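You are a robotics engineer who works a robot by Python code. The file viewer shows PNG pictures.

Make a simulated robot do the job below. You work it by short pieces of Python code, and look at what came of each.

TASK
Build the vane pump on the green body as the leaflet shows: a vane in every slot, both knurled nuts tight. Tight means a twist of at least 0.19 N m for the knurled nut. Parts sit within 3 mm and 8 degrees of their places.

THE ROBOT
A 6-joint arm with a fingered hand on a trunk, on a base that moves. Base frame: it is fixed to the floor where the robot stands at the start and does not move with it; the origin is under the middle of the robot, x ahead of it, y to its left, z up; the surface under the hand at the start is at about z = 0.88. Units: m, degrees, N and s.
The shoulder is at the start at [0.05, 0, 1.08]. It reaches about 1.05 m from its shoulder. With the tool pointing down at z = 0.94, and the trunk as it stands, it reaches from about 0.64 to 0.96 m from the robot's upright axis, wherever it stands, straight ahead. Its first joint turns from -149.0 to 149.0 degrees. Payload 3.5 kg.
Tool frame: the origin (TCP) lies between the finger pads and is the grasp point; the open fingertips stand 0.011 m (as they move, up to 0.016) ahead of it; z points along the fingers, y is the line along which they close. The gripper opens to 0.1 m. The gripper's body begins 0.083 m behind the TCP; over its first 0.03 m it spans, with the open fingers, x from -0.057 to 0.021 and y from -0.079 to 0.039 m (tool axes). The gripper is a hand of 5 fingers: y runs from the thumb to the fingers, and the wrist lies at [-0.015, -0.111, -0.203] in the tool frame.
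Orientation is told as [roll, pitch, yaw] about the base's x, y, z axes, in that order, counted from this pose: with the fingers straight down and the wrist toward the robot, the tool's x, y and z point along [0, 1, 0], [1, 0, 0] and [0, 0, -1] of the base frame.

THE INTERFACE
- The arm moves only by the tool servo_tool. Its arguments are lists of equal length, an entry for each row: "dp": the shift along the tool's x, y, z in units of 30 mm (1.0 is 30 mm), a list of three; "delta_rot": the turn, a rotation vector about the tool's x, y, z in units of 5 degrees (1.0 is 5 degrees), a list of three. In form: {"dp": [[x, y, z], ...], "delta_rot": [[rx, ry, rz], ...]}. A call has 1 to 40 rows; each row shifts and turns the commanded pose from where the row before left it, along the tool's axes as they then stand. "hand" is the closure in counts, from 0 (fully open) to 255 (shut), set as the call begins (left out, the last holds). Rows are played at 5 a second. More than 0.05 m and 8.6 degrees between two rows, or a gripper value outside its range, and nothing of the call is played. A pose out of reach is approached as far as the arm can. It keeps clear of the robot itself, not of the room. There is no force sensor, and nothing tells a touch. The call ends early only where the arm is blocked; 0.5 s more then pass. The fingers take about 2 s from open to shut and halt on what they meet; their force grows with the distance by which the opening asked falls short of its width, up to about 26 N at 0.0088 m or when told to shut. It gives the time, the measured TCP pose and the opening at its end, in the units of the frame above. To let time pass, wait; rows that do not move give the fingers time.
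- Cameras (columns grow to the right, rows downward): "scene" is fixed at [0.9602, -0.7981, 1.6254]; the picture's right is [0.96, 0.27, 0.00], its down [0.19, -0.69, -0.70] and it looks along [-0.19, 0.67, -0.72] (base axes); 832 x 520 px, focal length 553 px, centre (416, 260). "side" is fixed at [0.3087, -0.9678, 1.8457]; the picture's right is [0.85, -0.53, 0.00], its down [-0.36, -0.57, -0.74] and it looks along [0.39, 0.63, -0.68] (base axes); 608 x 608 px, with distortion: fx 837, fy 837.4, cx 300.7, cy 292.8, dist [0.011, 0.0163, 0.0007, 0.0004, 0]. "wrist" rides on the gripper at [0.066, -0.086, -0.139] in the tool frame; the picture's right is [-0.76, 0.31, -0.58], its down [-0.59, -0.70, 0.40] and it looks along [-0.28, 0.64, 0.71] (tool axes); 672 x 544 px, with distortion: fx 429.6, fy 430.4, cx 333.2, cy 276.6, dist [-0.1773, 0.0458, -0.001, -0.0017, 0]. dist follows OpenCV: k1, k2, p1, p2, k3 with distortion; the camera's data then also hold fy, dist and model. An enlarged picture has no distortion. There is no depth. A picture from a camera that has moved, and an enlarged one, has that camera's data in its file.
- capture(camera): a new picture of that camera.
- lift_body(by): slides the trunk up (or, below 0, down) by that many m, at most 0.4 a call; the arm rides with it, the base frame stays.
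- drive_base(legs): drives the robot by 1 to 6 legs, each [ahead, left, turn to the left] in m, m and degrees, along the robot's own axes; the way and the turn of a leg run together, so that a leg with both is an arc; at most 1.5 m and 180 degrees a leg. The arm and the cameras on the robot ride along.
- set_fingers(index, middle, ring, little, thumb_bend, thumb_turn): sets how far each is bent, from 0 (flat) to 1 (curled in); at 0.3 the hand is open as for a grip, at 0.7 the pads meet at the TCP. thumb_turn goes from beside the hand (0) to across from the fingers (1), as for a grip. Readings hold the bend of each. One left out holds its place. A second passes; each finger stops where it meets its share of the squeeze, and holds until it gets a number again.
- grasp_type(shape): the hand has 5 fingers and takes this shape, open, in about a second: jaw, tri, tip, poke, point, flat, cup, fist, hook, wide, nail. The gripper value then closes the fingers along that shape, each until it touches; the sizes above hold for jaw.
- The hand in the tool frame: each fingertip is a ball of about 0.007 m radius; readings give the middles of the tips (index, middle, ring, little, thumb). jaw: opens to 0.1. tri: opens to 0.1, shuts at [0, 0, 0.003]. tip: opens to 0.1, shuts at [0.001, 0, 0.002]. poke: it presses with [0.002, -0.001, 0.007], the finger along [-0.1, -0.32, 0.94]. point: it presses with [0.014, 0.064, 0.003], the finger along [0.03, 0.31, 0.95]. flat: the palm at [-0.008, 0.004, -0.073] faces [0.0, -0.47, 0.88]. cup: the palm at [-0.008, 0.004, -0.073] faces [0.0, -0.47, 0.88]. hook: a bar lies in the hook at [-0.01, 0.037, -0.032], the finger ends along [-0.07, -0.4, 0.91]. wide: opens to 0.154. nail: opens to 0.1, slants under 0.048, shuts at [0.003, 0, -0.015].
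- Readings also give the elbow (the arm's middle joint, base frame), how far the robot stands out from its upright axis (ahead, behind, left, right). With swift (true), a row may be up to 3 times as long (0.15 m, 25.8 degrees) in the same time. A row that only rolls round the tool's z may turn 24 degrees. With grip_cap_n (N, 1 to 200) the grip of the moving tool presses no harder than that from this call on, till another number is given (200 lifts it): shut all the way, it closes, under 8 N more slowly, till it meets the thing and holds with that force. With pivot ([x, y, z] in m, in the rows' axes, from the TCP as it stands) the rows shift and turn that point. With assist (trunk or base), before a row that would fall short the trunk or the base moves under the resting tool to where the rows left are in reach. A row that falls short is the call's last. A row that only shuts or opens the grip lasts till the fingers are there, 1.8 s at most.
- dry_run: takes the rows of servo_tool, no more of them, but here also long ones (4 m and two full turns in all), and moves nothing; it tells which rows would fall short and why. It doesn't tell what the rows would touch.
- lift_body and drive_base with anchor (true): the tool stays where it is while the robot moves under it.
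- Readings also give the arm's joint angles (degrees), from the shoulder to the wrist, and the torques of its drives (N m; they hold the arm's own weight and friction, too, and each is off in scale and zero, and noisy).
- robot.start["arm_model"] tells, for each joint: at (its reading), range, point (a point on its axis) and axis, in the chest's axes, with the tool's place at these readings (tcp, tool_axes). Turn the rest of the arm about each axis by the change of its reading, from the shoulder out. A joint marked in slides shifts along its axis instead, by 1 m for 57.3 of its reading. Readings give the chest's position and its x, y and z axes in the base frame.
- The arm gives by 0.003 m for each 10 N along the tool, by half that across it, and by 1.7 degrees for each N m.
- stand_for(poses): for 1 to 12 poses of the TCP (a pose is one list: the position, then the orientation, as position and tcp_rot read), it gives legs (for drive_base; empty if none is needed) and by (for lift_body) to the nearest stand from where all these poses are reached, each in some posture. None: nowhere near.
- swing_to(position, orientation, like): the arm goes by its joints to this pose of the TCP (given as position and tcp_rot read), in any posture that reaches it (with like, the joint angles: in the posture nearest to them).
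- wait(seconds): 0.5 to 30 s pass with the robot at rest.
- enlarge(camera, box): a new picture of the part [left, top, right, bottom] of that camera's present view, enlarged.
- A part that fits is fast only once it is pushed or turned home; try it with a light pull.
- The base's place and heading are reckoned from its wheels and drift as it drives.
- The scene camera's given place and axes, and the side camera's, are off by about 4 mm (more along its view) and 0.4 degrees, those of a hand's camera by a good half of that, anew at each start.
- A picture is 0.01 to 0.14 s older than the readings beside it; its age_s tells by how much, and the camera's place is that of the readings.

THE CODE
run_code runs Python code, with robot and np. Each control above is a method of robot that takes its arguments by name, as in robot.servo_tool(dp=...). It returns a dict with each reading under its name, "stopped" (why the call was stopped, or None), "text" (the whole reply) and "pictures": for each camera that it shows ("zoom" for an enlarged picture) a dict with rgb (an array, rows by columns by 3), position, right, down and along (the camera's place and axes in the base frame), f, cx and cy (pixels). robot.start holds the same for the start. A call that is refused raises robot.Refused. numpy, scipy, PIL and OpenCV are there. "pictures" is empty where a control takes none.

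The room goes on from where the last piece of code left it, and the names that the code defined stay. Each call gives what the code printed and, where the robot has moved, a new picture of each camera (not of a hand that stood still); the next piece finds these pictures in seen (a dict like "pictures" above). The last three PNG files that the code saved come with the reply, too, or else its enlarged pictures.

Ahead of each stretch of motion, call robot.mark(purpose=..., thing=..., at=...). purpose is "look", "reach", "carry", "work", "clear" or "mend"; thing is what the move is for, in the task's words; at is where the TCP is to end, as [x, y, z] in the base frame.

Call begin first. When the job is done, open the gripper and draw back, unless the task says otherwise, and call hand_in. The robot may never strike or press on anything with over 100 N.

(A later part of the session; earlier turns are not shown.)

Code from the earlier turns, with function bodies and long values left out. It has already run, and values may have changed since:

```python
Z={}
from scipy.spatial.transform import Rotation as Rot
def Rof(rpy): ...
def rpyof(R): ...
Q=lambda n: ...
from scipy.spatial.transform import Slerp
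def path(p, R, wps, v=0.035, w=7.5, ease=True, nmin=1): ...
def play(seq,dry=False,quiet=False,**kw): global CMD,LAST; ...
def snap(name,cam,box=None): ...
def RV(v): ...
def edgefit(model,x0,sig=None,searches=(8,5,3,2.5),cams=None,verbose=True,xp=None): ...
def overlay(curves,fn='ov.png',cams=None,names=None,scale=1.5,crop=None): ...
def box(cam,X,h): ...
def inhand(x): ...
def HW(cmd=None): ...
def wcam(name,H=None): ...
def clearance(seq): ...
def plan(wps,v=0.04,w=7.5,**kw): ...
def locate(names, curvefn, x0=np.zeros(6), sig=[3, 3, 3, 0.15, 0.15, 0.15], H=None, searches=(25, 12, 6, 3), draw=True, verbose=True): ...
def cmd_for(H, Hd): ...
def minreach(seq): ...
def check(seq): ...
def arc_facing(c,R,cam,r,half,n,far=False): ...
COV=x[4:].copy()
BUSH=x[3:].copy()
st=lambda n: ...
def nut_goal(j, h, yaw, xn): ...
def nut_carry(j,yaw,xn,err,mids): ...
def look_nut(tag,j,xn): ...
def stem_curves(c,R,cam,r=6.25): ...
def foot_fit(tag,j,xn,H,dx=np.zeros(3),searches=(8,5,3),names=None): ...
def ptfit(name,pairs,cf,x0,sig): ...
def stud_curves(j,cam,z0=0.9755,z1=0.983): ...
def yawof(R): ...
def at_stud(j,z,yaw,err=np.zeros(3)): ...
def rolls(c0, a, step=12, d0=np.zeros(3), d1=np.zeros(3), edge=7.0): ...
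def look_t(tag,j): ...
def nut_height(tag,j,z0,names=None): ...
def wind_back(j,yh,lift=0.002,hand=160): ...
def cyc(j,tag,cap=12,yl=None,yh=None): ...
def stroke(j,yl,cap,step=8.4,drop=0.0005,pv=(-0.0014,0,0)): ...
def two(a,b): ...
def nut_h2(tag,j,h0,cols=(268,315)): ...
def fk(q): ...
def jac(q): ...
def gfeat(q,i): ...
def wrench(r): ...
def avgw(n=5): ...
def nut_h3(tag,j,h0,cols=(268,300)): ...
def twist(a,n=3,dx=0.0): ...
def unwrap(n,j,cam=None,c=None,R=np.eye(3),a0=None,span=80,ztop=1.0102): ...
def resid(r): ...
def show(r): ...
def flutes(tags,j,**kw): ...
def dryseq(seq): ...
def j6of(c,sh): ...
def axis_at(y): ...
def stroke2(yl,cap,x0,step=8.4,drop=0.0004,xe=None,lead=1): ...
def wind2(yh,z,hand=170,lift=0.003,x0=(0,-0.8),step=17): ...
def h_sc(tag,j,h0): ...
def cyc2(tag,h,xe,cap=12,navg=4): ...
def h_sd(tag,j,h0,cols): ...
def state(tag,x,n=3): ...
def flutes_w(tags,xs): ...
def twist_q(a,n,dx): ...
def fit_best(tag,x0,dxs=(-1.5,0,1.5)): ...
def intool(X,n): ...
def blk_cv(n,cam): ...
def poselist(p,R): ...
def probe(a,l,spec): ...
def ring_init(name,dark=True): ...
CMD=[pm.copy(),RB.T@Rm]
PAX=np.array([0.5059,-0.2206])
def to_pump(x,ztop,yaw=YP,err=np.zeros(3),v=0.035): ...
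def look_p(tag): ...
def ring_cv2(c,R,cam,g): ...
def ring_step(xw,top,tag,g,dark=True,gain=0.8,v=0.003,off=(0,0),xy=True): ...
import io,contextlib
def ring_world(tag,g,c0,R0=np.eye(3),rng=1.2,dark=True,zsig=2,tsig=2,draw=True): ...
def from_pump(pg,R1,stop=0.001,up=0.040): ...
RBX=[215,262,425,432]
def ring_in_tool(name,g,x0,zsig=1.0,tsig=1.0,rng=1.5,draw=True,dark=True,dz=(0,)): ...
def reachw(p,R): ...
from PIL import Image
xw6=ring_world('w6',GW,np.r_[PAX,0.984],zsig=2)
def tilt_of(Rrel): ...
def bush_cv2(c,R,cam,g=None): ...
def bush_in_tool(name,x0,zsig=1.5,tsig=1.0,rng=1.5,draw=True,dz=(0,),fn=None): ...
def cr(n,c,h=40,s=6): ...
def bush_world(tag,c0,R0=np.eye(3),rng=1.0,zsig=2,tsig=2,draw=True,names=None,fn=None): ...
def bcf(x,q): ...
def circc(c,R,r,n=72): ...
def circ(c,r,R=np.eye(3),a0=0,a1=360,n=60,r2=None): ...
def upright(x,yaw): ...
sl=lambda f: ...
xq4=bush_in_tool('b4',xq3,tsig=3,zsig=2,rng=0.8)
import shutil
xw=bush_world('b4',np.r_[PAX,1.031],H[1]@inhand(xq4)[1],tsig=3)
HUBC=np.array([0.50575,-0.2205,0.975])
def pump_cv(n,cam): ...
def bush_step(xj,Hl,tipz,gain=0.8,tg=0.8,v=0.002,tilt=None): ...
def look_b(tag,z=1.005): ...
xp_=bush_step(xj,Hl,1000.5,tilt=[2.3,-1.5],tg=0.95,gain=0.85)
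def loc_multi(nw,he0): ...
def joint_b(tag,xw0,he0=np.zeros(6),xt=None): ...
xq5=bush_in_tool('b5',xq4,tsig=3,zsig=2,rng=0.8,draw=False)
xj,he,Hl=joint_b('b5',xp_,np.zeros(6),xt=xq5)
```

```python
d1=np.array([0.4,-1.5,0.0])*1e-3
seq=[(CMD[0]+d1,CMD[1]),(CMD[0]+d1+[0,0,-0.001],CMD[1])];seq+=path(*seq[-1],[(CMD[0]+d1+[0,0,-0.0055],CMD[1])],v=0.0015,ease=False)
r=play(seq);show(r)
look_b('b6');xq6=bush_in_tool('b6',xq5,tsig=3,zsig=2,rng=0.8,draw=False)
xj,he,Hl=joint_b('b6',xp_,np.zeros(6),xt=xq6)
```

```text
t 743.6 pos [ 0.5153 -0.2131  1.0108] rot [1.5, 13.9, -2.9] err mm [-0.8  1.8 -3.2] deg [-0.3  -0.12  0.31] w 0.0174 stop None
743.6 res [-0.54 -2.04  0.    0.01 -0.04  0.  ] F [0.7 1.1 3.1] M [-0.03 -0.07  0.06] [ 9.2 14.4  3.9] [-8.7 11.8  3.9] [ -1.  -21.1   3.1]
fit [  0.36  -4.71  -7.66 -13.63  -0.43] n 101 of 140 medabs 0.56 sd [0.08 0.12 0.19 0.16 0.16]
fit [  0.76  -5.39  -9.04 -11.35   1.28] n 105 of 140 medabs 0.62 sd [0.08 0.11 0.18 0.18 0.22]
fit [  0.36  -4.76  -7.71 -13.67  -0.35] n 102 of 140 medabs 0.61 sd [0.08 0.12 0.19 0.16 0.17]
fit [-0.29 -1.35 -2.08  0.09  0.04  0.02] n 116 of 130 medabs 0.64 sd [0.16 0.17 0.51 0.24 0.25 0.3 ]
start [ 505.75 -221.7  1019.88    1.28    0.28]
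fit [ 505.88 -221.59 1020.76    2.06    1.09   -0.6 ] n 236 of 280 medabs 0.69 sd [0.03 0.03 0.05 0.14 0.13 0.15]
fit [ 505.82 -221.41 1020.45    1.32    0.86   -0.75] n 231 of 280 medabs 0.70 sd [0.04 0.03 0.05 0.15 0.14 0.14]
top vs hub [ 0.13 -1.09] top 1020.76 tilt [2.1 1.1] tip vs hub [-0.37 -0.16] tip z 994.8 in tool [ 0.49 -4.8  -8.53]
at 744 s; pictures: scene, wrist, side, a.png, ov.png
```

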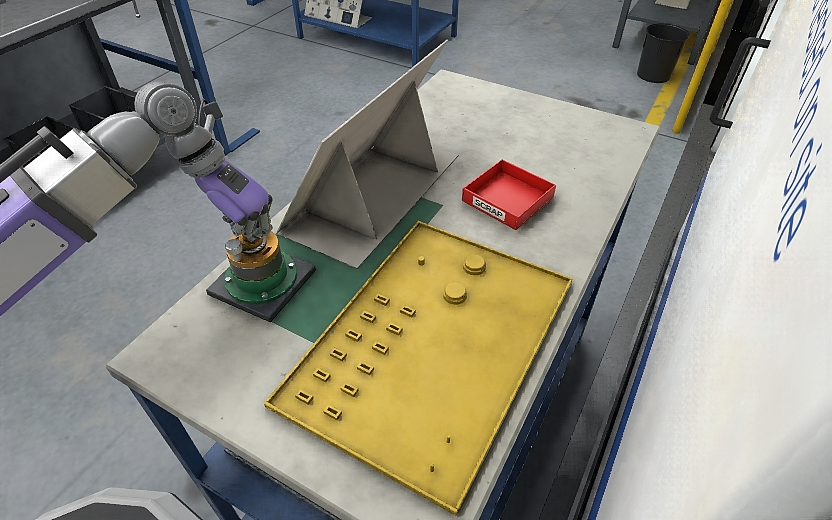

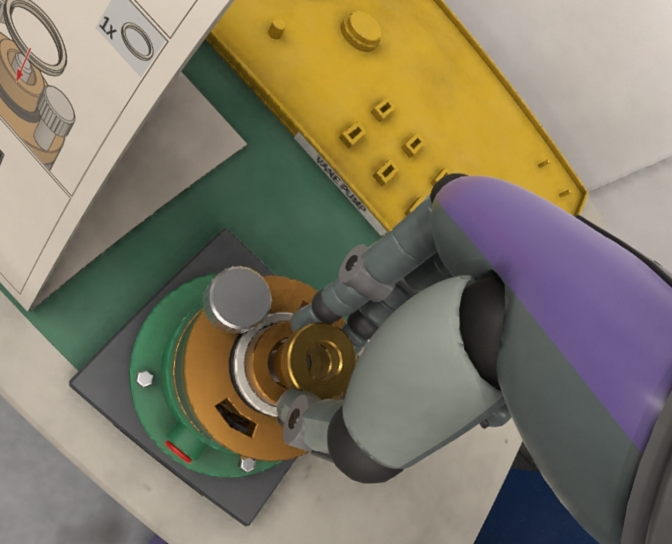

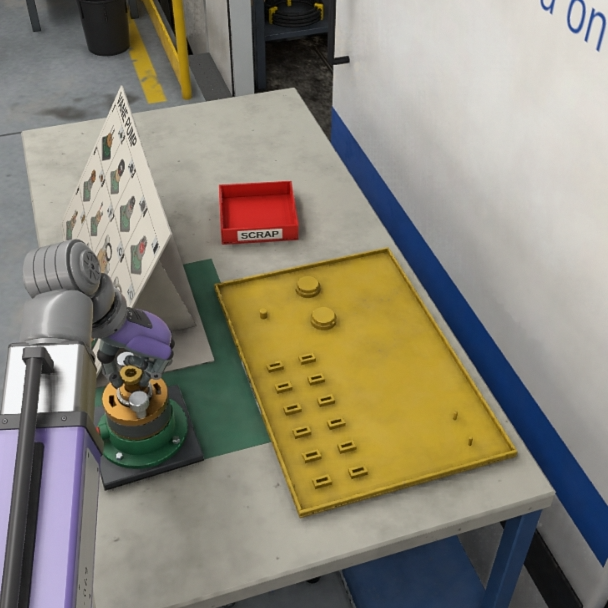

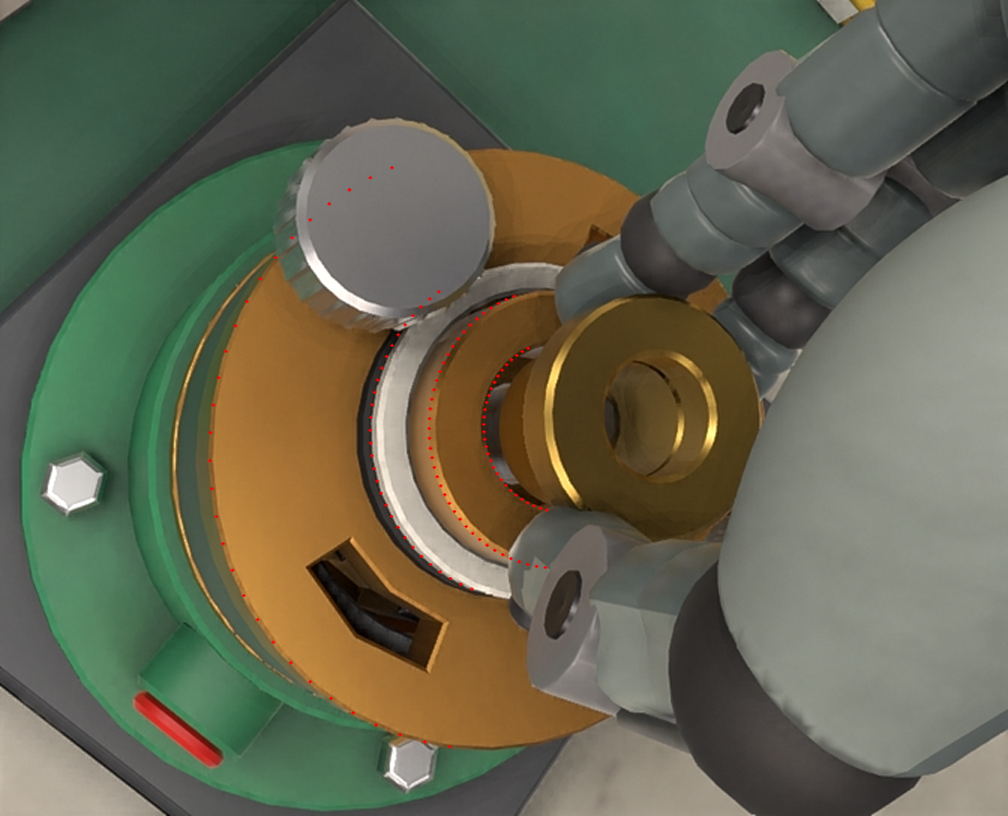

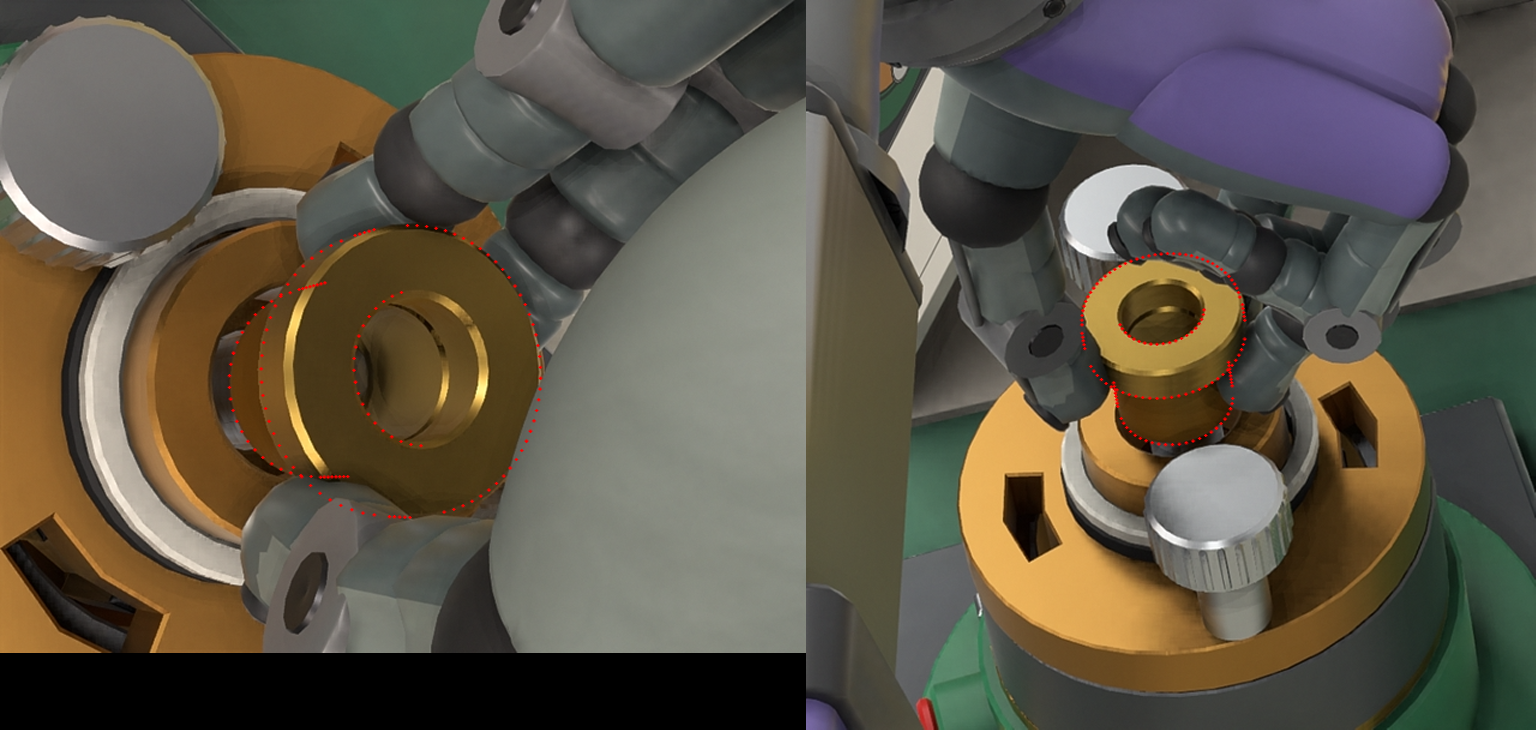

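```python
seq=path(CMD[0],CMD[1],[(CMD[0]+np.array([0,0.6,-3.6])*1e-3,CMD[1])],v=0.0012,ease=False)
r=play(seq);show(r)
look_b('b7');xq7=bush_in_tool('b7',xq6,tsig=3,zsig=2,rng=0.8,draw=False)
xj,he,Hl=joint_b('b7',xp_,np.array([0,-1,-2,0,0,0]),xt=xq7)
for t in r['fingertips']: print(np.round((Hl[0]+Hl[1]@np.array(t)-np.r_[HUBC[:2],0])*1e3,1))
```

```text
t 744.6 pos [ 0.5164 -0.2148  1.0061] rot [1.5, 13.9, -2.9] err mm [ 0.3 -0.5 -4.3] deg [-0.3  -0.12  0.31] w 0.0174 stop None
744.6 res [-0.9  -1.76 -0.16 -0.08  0.02  0.03] F [0.7 0.9 2.7] M [-0.08 -0.04  0.06] [ 9.2 14.4  3.9] [-8.7 11.8  3.9] [ -1.  -21.1   3.1]
fit [  0.89  -5.36  -8.71 -11.85   1.06] n 116 of 140 medabs 0.68 sd [0.08 0.11 0.18 0.17 0.17]
fit [  0.72  -5.08  -8.22 -12.66   1.32] n 121 of 140 medabs 0.83 sd [0.08 0.11 0.19 0.16 0.17]
fit [  0.7   -5.02  -8.14 -12.63   1.29] n 120 of 140 medabs 0.83 sd [0.08 0.12 0.19 0.17 0.17]
fit [ 0.62 -1.46 -2.77  0.11  0.02  0.03] n 116 of 130 medabs 0.60 sd [0.13 0.15 0.48 0.23 0.24 0.3 ]
start [ 506.29 -220.7  1016.78    2.86    1.97]
fit [ 506.63 -220.8  1016.28    2.87    1.6    -0.28] n 231 of 280 medabs 0.74 sd [0.04 0.03 0.05 0.15 0.15 0.13]
fit [ 506.56 -220.75 1016.2     2.63    1.72   -0.49] n 241 of 280 medabs 0.79 sd [0.03 0.03 0.04 0.14 0.16 0.13]
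top vs hub [ 0.88 -0.3 ] top 1016.28 tilt [2.9 1.6] tip vs hub [0.16 1.  ] tip z 990.3 in tool [ 0.8  -4.89 -8.31]
[  17.     7.9 1000. ]
[  13.7   -9.9 1000.1]
[  -2.5  -25.2 1063.6]
[   1.   -36.  1069.9]
[ -17.6   -1.1 1009.1]
at 745 s; pictures: scene, wrist, side, a.png, ov.png
```

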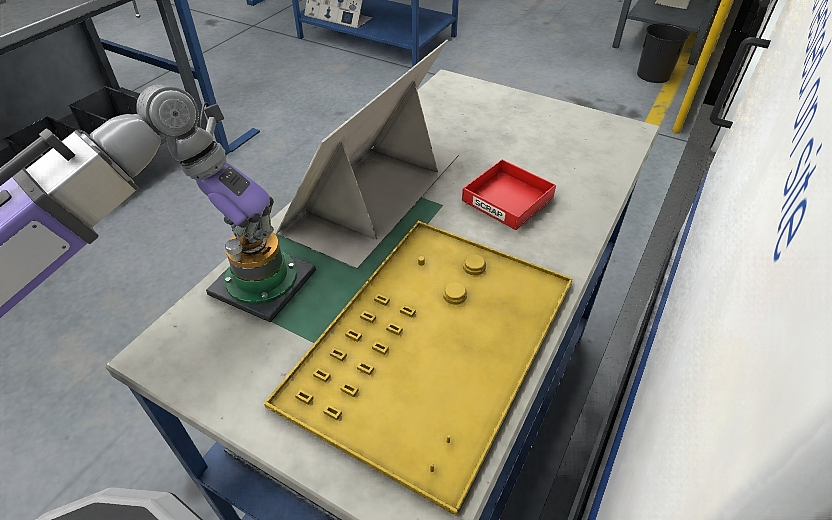

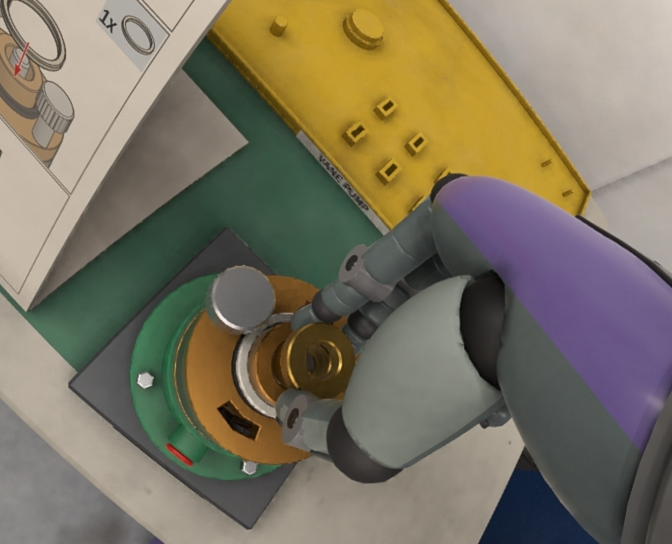

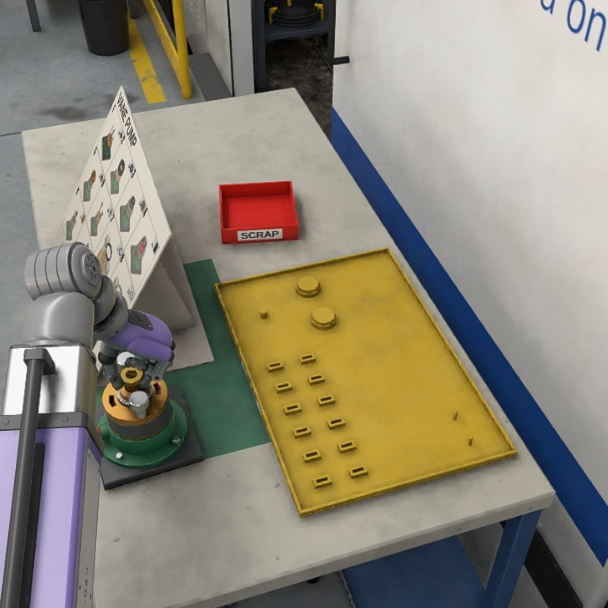

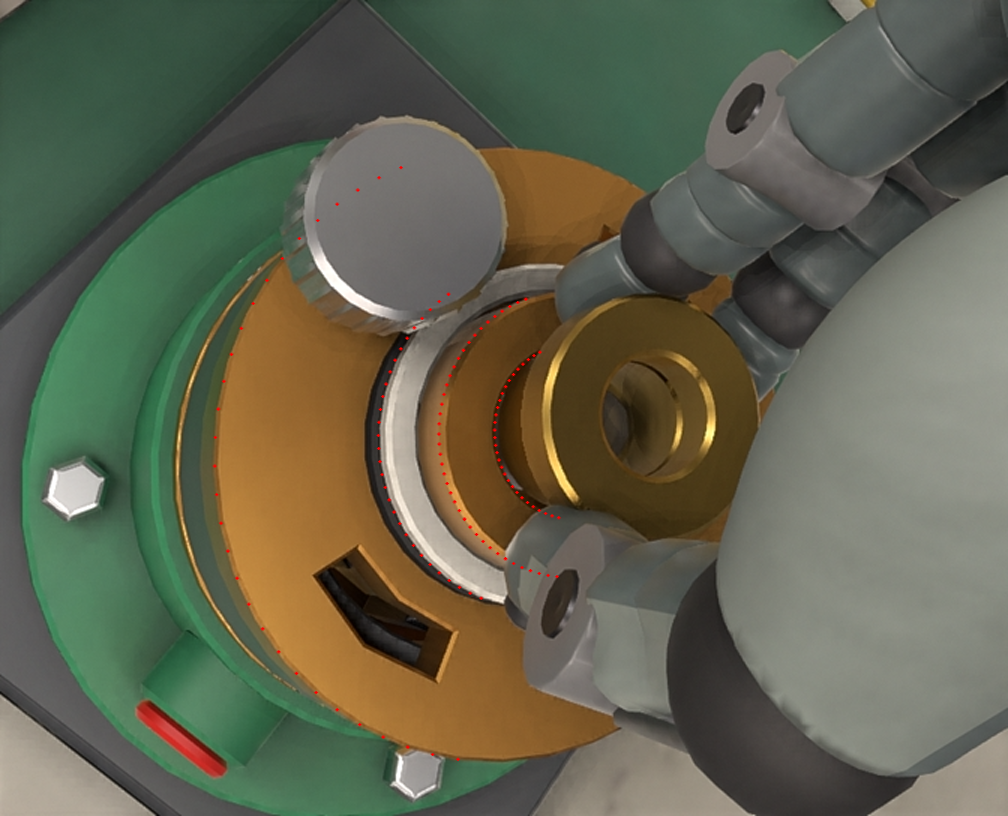

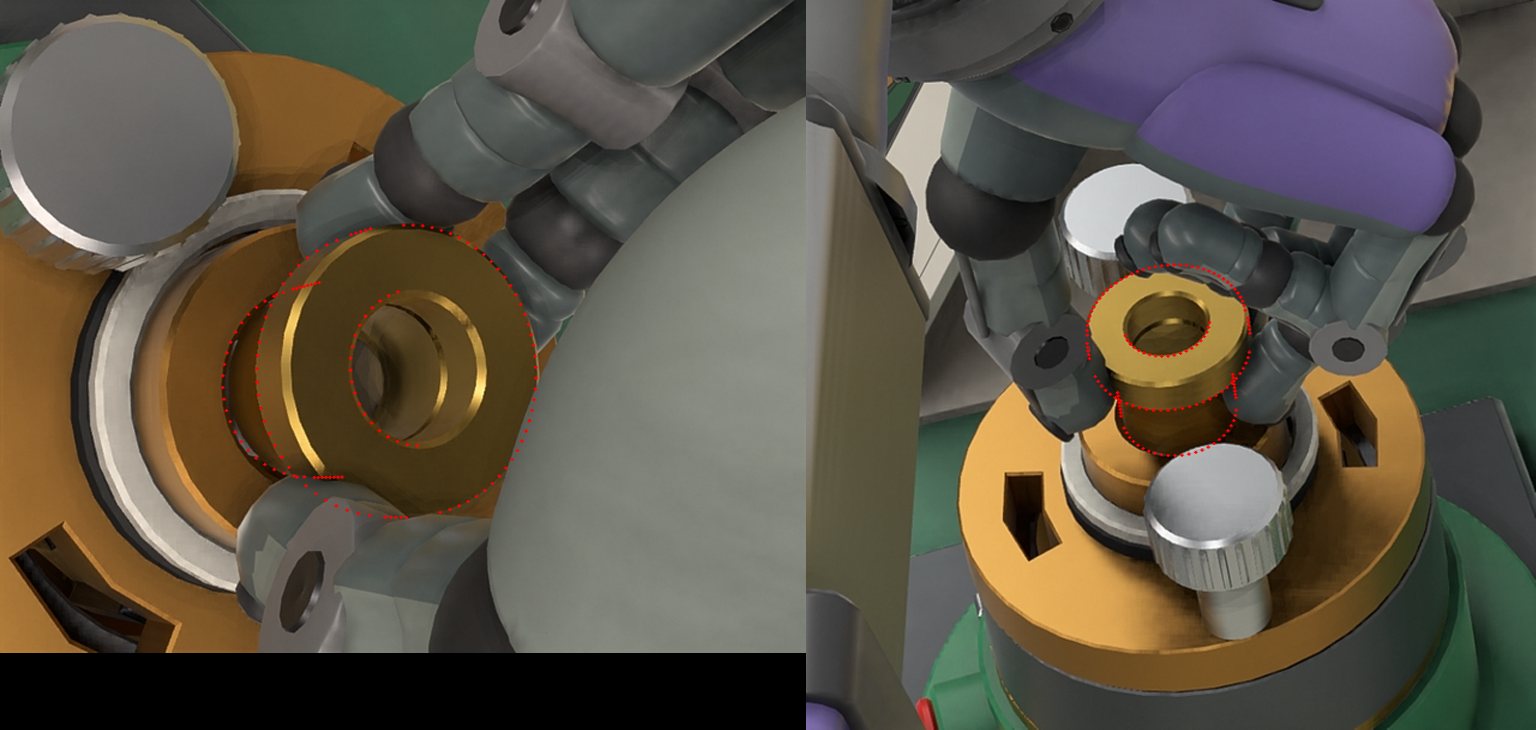

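```python
robot.mark(purpose="clear",thing="brass bush",at=[float(v) for v in Hl[0]+[0,0,0.001]])
r=play([(CMD[0]+[0,0,0.001],CMD[1])]*4,hand=140);show(r)
look_b('b8',1.0)
Image.fromarray(np.hstack([np.array(Image.fromarray(Z[n]['rgb']).resize((int(Z[n]['rgb'].shape[1]*600/Z[n]['rgb'].shape[0]),600))) for n in['b8','b8sd']])).save('a.png')
xw=bush_world('b8',np.r_[HUBC[:2],1.000])
```

```text
t 745.9 pos [ 0.5164 -0.2146  1.0065] rot [1.5, 13.9, -2.9] err mm [ 0.3 -0.3 -4.9] deg [-0.3  -0.12  0.31] w 0.0422 stop None
745.9 res [ 0.62 -1.51 -0.4  -0.05 -0.06  0.06] F [0.  1.5 2.5] M [0.01 0.01 0.08] [ 8.8 29.1  4. ] [-8.9 28.5  3.2] [ -0.1 -31.9   2.6]
fit [ 506.15 -220.5  1000.6    -0.24    0.91] n 186 of 280 medabs 0.60 sd [0.04 0.09 0.1  0.29 0.23]
fit [ 506.15 -220.52 1000.62   -0.17    0.86] n 191 of 280 medabs 0.63 sd [0.04 0.09 0.1  0.29 0.23]
top vs axis [0.25 0.1 ] top 1000.60 tilt [-0.2  0.9] tip vs axis [-0.16 -0.  ] tip z 974.6
at 746 s; pictures: scene, wrist, side, a.png, ov.png
```

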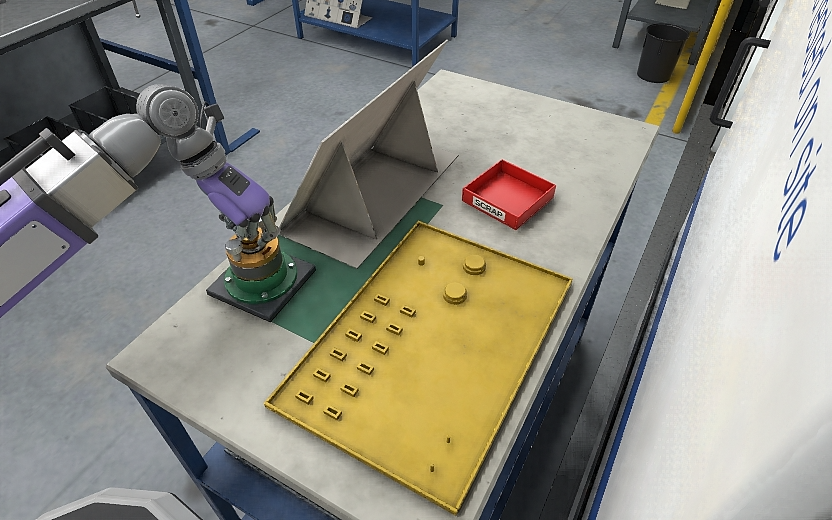

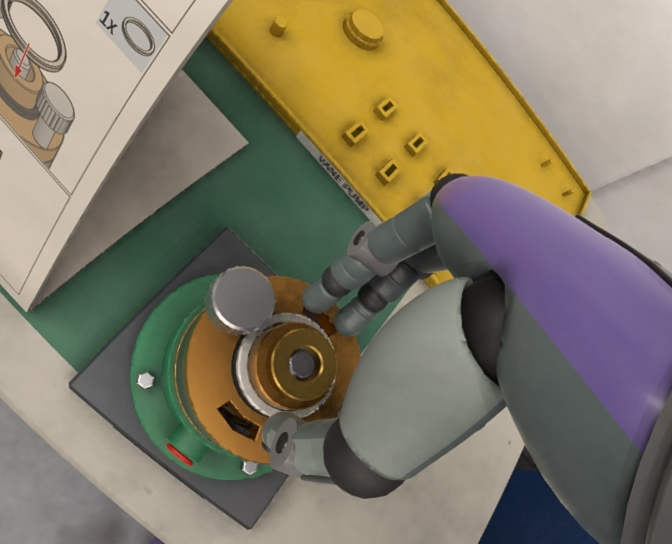

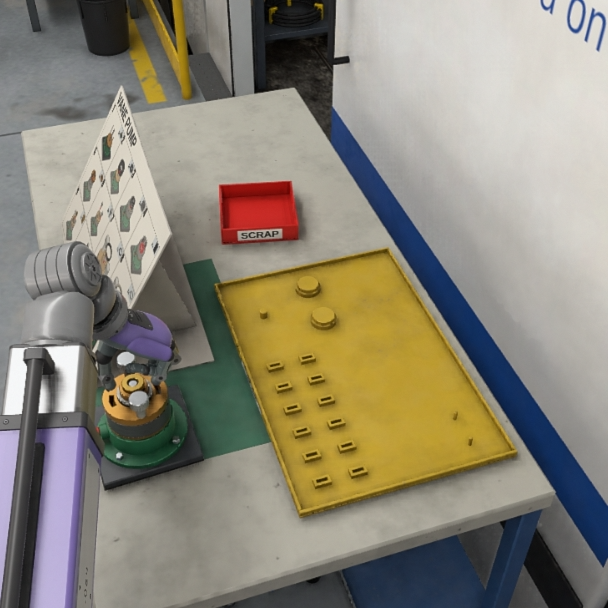

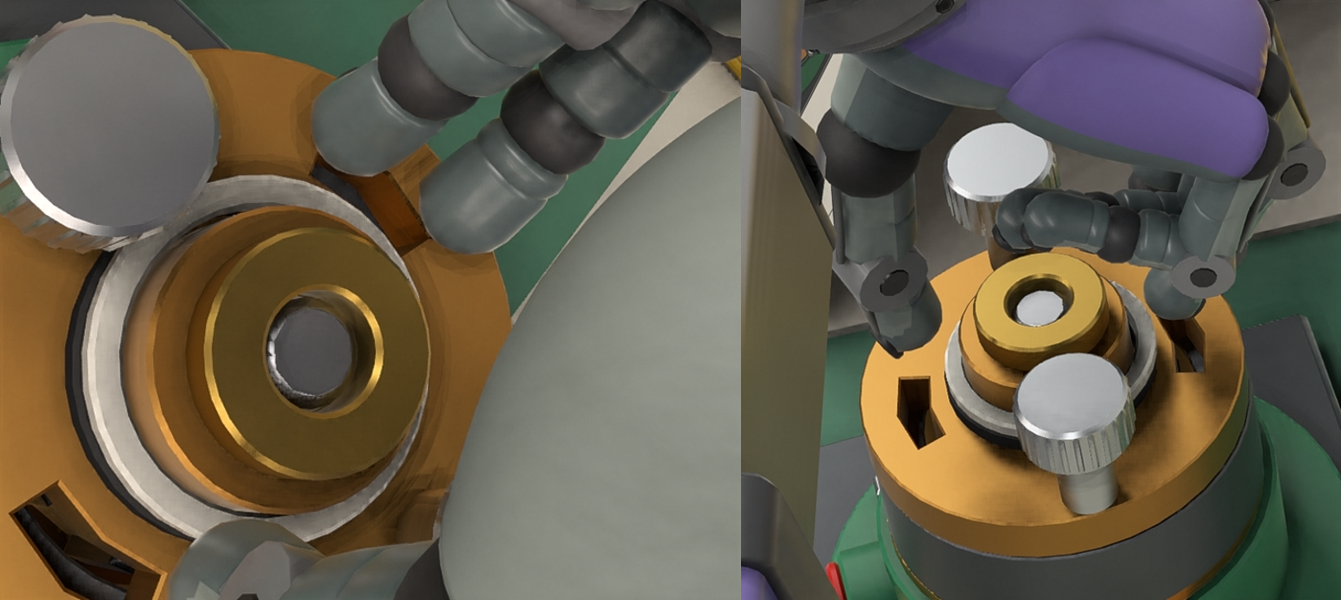

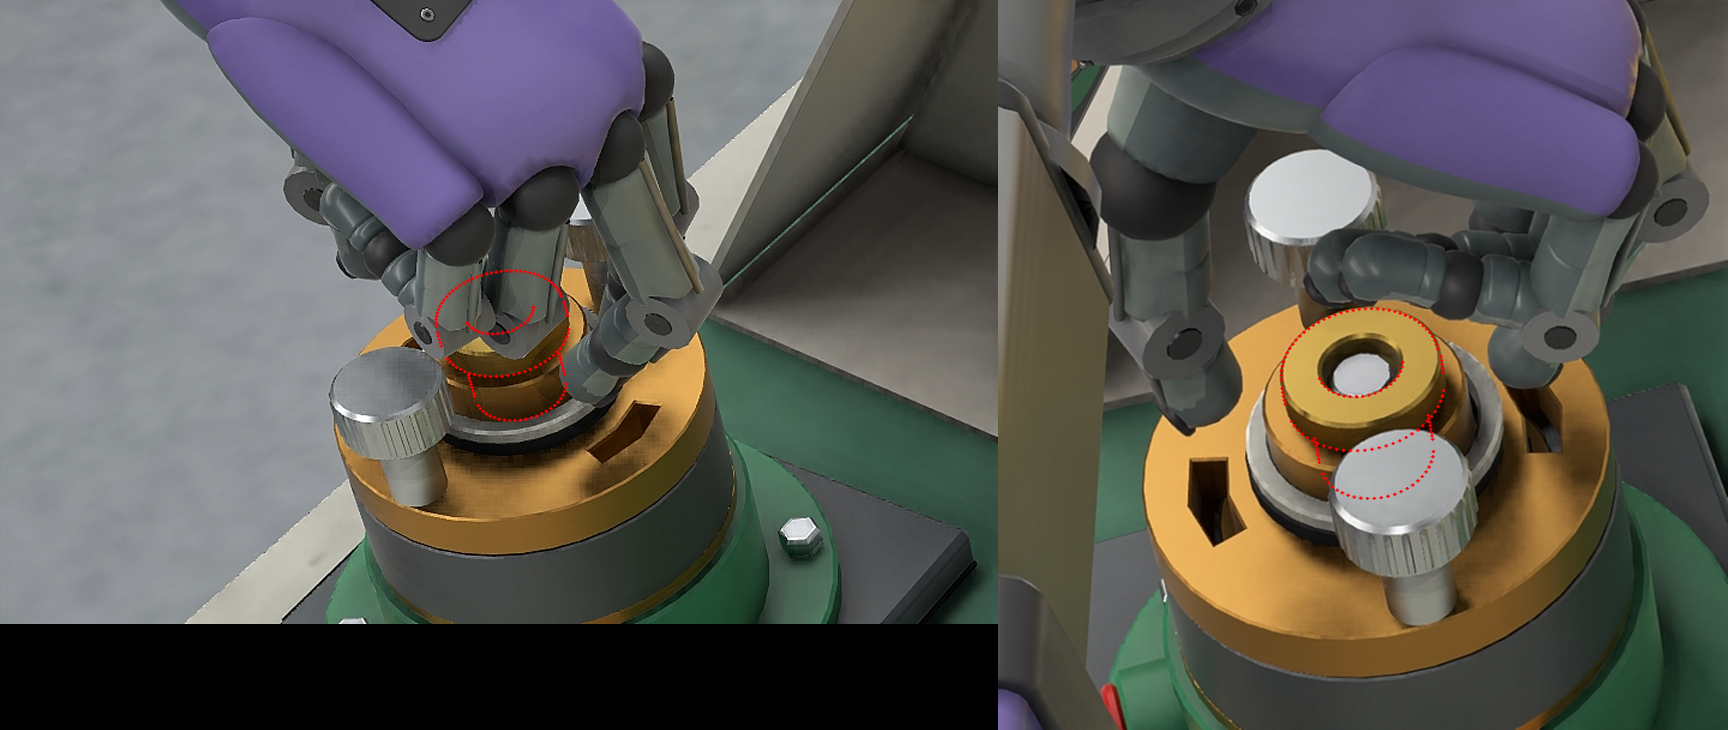

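```python
print([k for k in Z.keys()][:90])
print([ (k,Z[k]['cam']) for k in Z if 'l' in k.lower()][:60])
```

```text
['body_sc', 'body_sd', 'body_sd2', 'ring_sc', 'ring_sd', 'cov_sd', 'cov_sc', 'van_sc', 'van_sd', 'w0a', 'w0b', 'w0c', 'h0sd', 'h0sc', 'red_sc', 'leaf', 'S0scene', 'S0wrist', 'S0side', 'w1a', 'w1b', 'w1c', 'w2', 'w2a', 'w2b', 'w2c', 'w3a', 'w4a', 'sc4', 'sd4', 'w5a', 'sc5', 'sd5', 'w5b', 'w5c', 'w5d', 'w6a', 'sc6', 'sd6', 'w7a', 'sc7', 'sd7', 'w8a', 'sc8', 'sd8', 'w9a', 'sc9', 'sd9', 'w9c', 'w9d', 'w10a', 'sc10', 'sd10', 'w10b', 'w11a', 'w12a', 'w13a', 'w14a', 'w15a', 'sc15', 'sd15', 'w16a', 'sc16', 'sd16', 'w17a', 'sc17', 'sd17', 'w18a', 'sc18', 'sd18', 'w19a', 'sc19', 'sd19', 'vz', 'vz2', 'w20a', 'sc20', 'w20b', 'w20c', 'w20d', 'w21a', 'w22a', 'sc22', 'w23a', 'sc23', 'w23b', 'w23c', 'w23d', 'w24a', 'w24b']
[('leaf', 'side'), ('lf', 'wrist'), ('vall', 'wrist'), ('blk_sc', 'scene'), ('blk_sd', 'side'), ('lf2', 'wrist'), ('l0', 'wrist'), ('l0b', 'wrist')]
at 746 s; pictures: none, as the robot has not moved
```

```python
snap('leaf2','side',[60,150,200,290])
ims=[np.array(Image.fromarray(Z[n]['rgb']).resize((int(Z[n]['rgb'].shape[1]*700/Z[n]['rgb'].shape[0]),700))) for n in['leaf2','lf']]
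Image.fromarray(np.hstack(ims)).save('a.png')
ims=[np.array(Image.fromarray(Z[n]['rgb']).resize((int(Z[n]['rgb'].shape[1]*700/Z[n]['rgb'].shape[0]),700))) for n in['lf2','w0a']]
Image.fromarray(np.hstack(ims)).save('b.png')
ims=[np.array(Image.fromarray(Z[n]['rgb']).resize((int(Z[n]['rgb'].shape[1]*700/Z[n]['rgb'].shape[0]),700))) for n in['w0b','w0c']]
Image.fromarray(np.hstack(ims)).save('c.png')
```

```text
at 746 s; pictures: a.png, b.png, c.png
```

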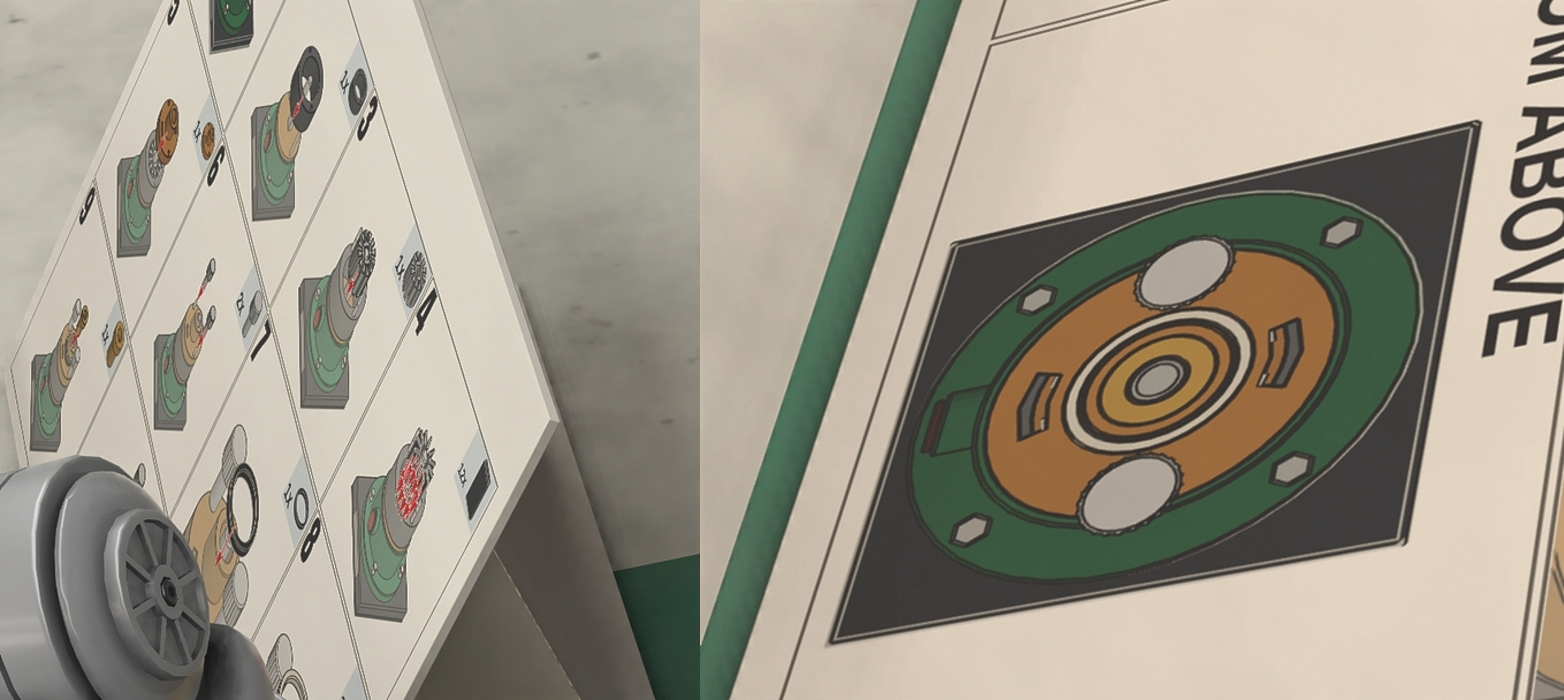

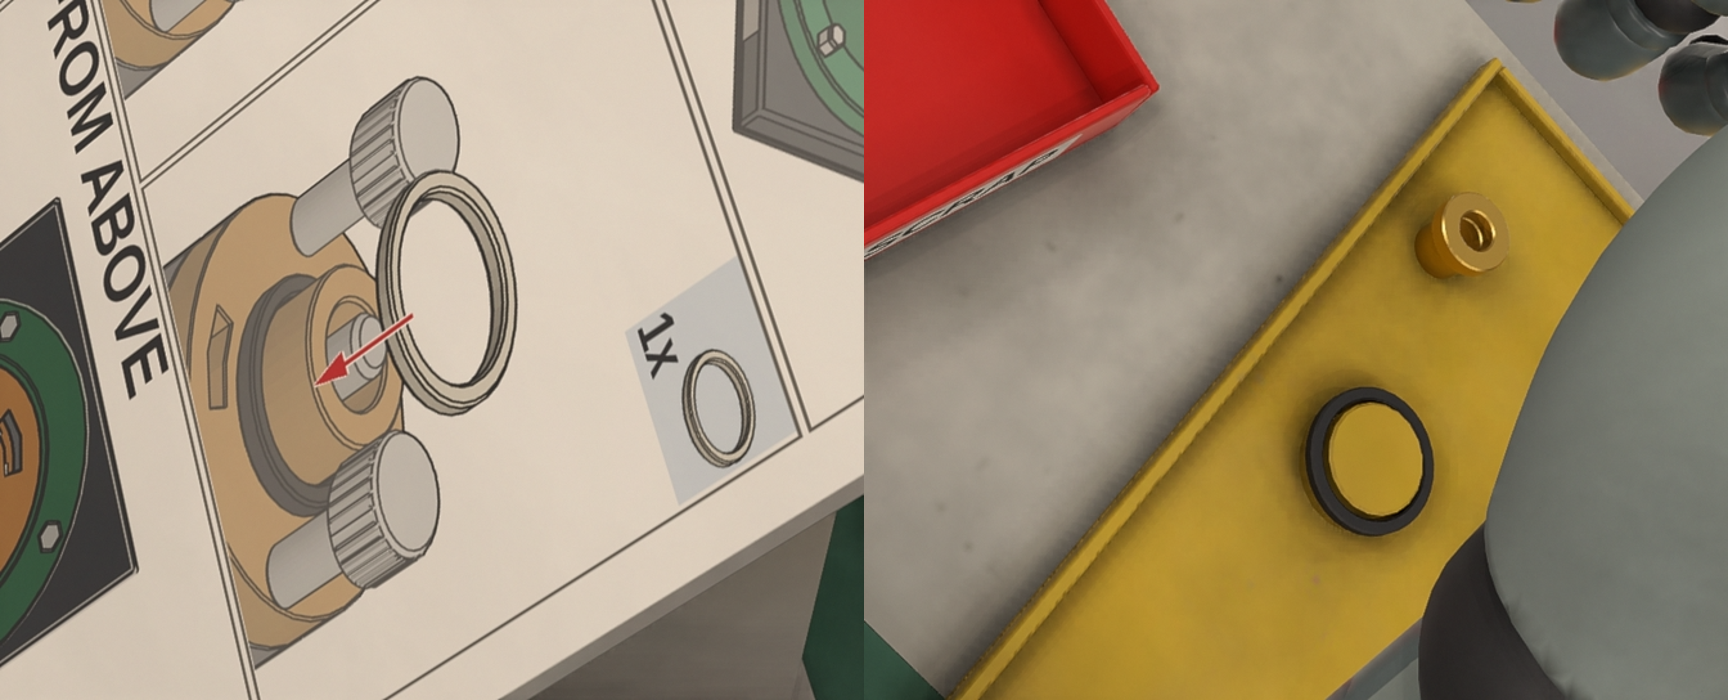

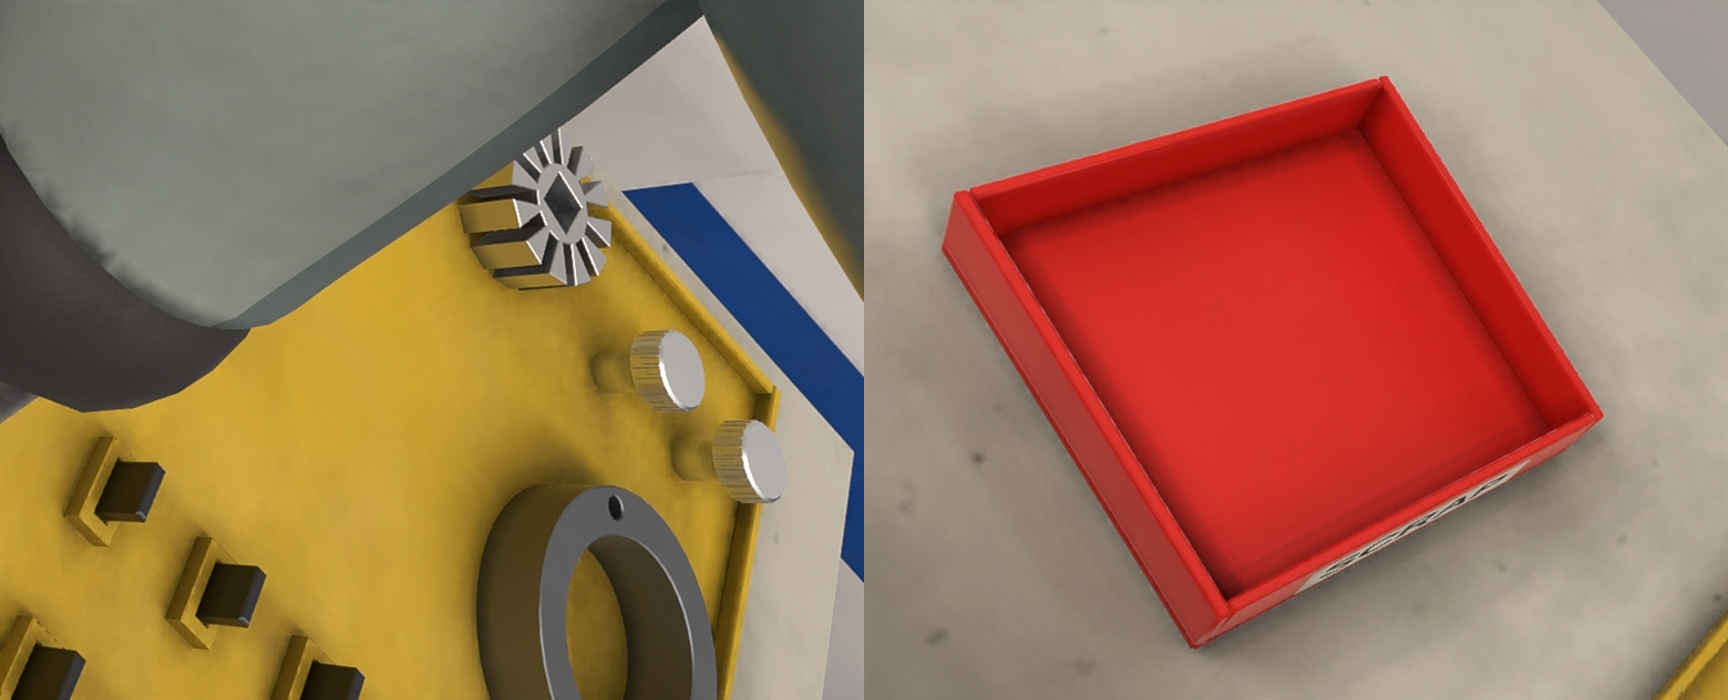

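```python
Rup=Rof([0,0,-3]);pt=np.r_[HUBC[:2],1.0006+0.011]-Rup@np.array([0,0.0022,0])
robot.mark(purpose="work",thing="brass bush",at=[float(v) for v in pt])
p0,R0_=HW();print(p0,rpyof(R0_))
sl=lambda f:Slerp([0,1],Rot.from_matrix([R0_,Rup]))([f]).as_matrix()[0]
seq=plan([(np.r_[p0[:2],1.019],sl(.4)),(pt+[0,0.001,0.011],sl(.75))],v=0.008,w=6,ease=False);check(seq);print(len(seq),clearance(seq),minreach(seq))
r=play(seq)
seq=plan([(pt+[0,0.001,0.010],Rup)],v=0.008,w=1.5,ease=False);seq+=path(*seq[-1],[(seq[-1][0]+[0,0,-0.007],seq[-1][1])],v=0.0025,ease=False);check(seq);print(len(seq),minreach(seq))
r=play(seq,hand=250,grip_cap_n=20);show(r)
look_b('b9',1.0)
he,Hl=loc_multi('b9w',np.zeros(3))
for t in r['fingertips']: print(np.round((Hl[0]+Hl[1]@np.array(t)-np.r_[HUBC[:2],0])*1e3,1))
Image.fromarray(np.hstack([np.array(Image.fromarray(Z[n]['rgb']).resize((int(Z[n]['rgb'].shape[1]*600/Z[n]['rgb'].shape[0]),600))) for n in['b9sc','b9sd']])).save('a.png')
```

```text
[ 0.5087 -0.22    1.0108] [ 1.6568 13.9135 -2.0982]
2 (np.float64(0.07883354388773203), (0, 5)) 0.5253924780816447
t 746.8 pos [ 0.5115 -0.2143  1.0216] rot [0.2, 3.5, -3.6] err mm [ 0.6 -0.6 -1.7] deg [-0.34 -0.08  0.3 ] w 0.045 stop None
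6 0.518498747854482
t 748.5 pos [ 0.5098 -0.2142  1.0124] rot [0.0, -0.3, -4.2] err mm [-1.1 -0.5 -2.9] deg [-0.17 -0.41 -0.12] w 0.0072 stop None
748.5 res [ 0.17 -1.1  -0.26  0.03  0.02 -0.09] F [0.  0.8 1.9] M [-0.01 -0.01 -0.1 ] [ 8.8 10.1  2.7] [-8.7  8.   4.8] [  0.1 -11.    3.1]
fit [ 1.74 -3.11 -2.77  0.14  0.22  0.02] n 104 of 130 medabs 0.43 sd [0.19 0.15 0.37 0.23 0.24 0.3 ]
[  10.1    6.3 1009.1]
[   7.1  -11.1 1007. ]
[ -18.1  -24.6 1052.4]
[ -17.7  -34.1 1060.1]
[ -11.5   -1.3 1008.8]
at 748 s; pictures: scene, wrist, side, ov.png, a.png
```

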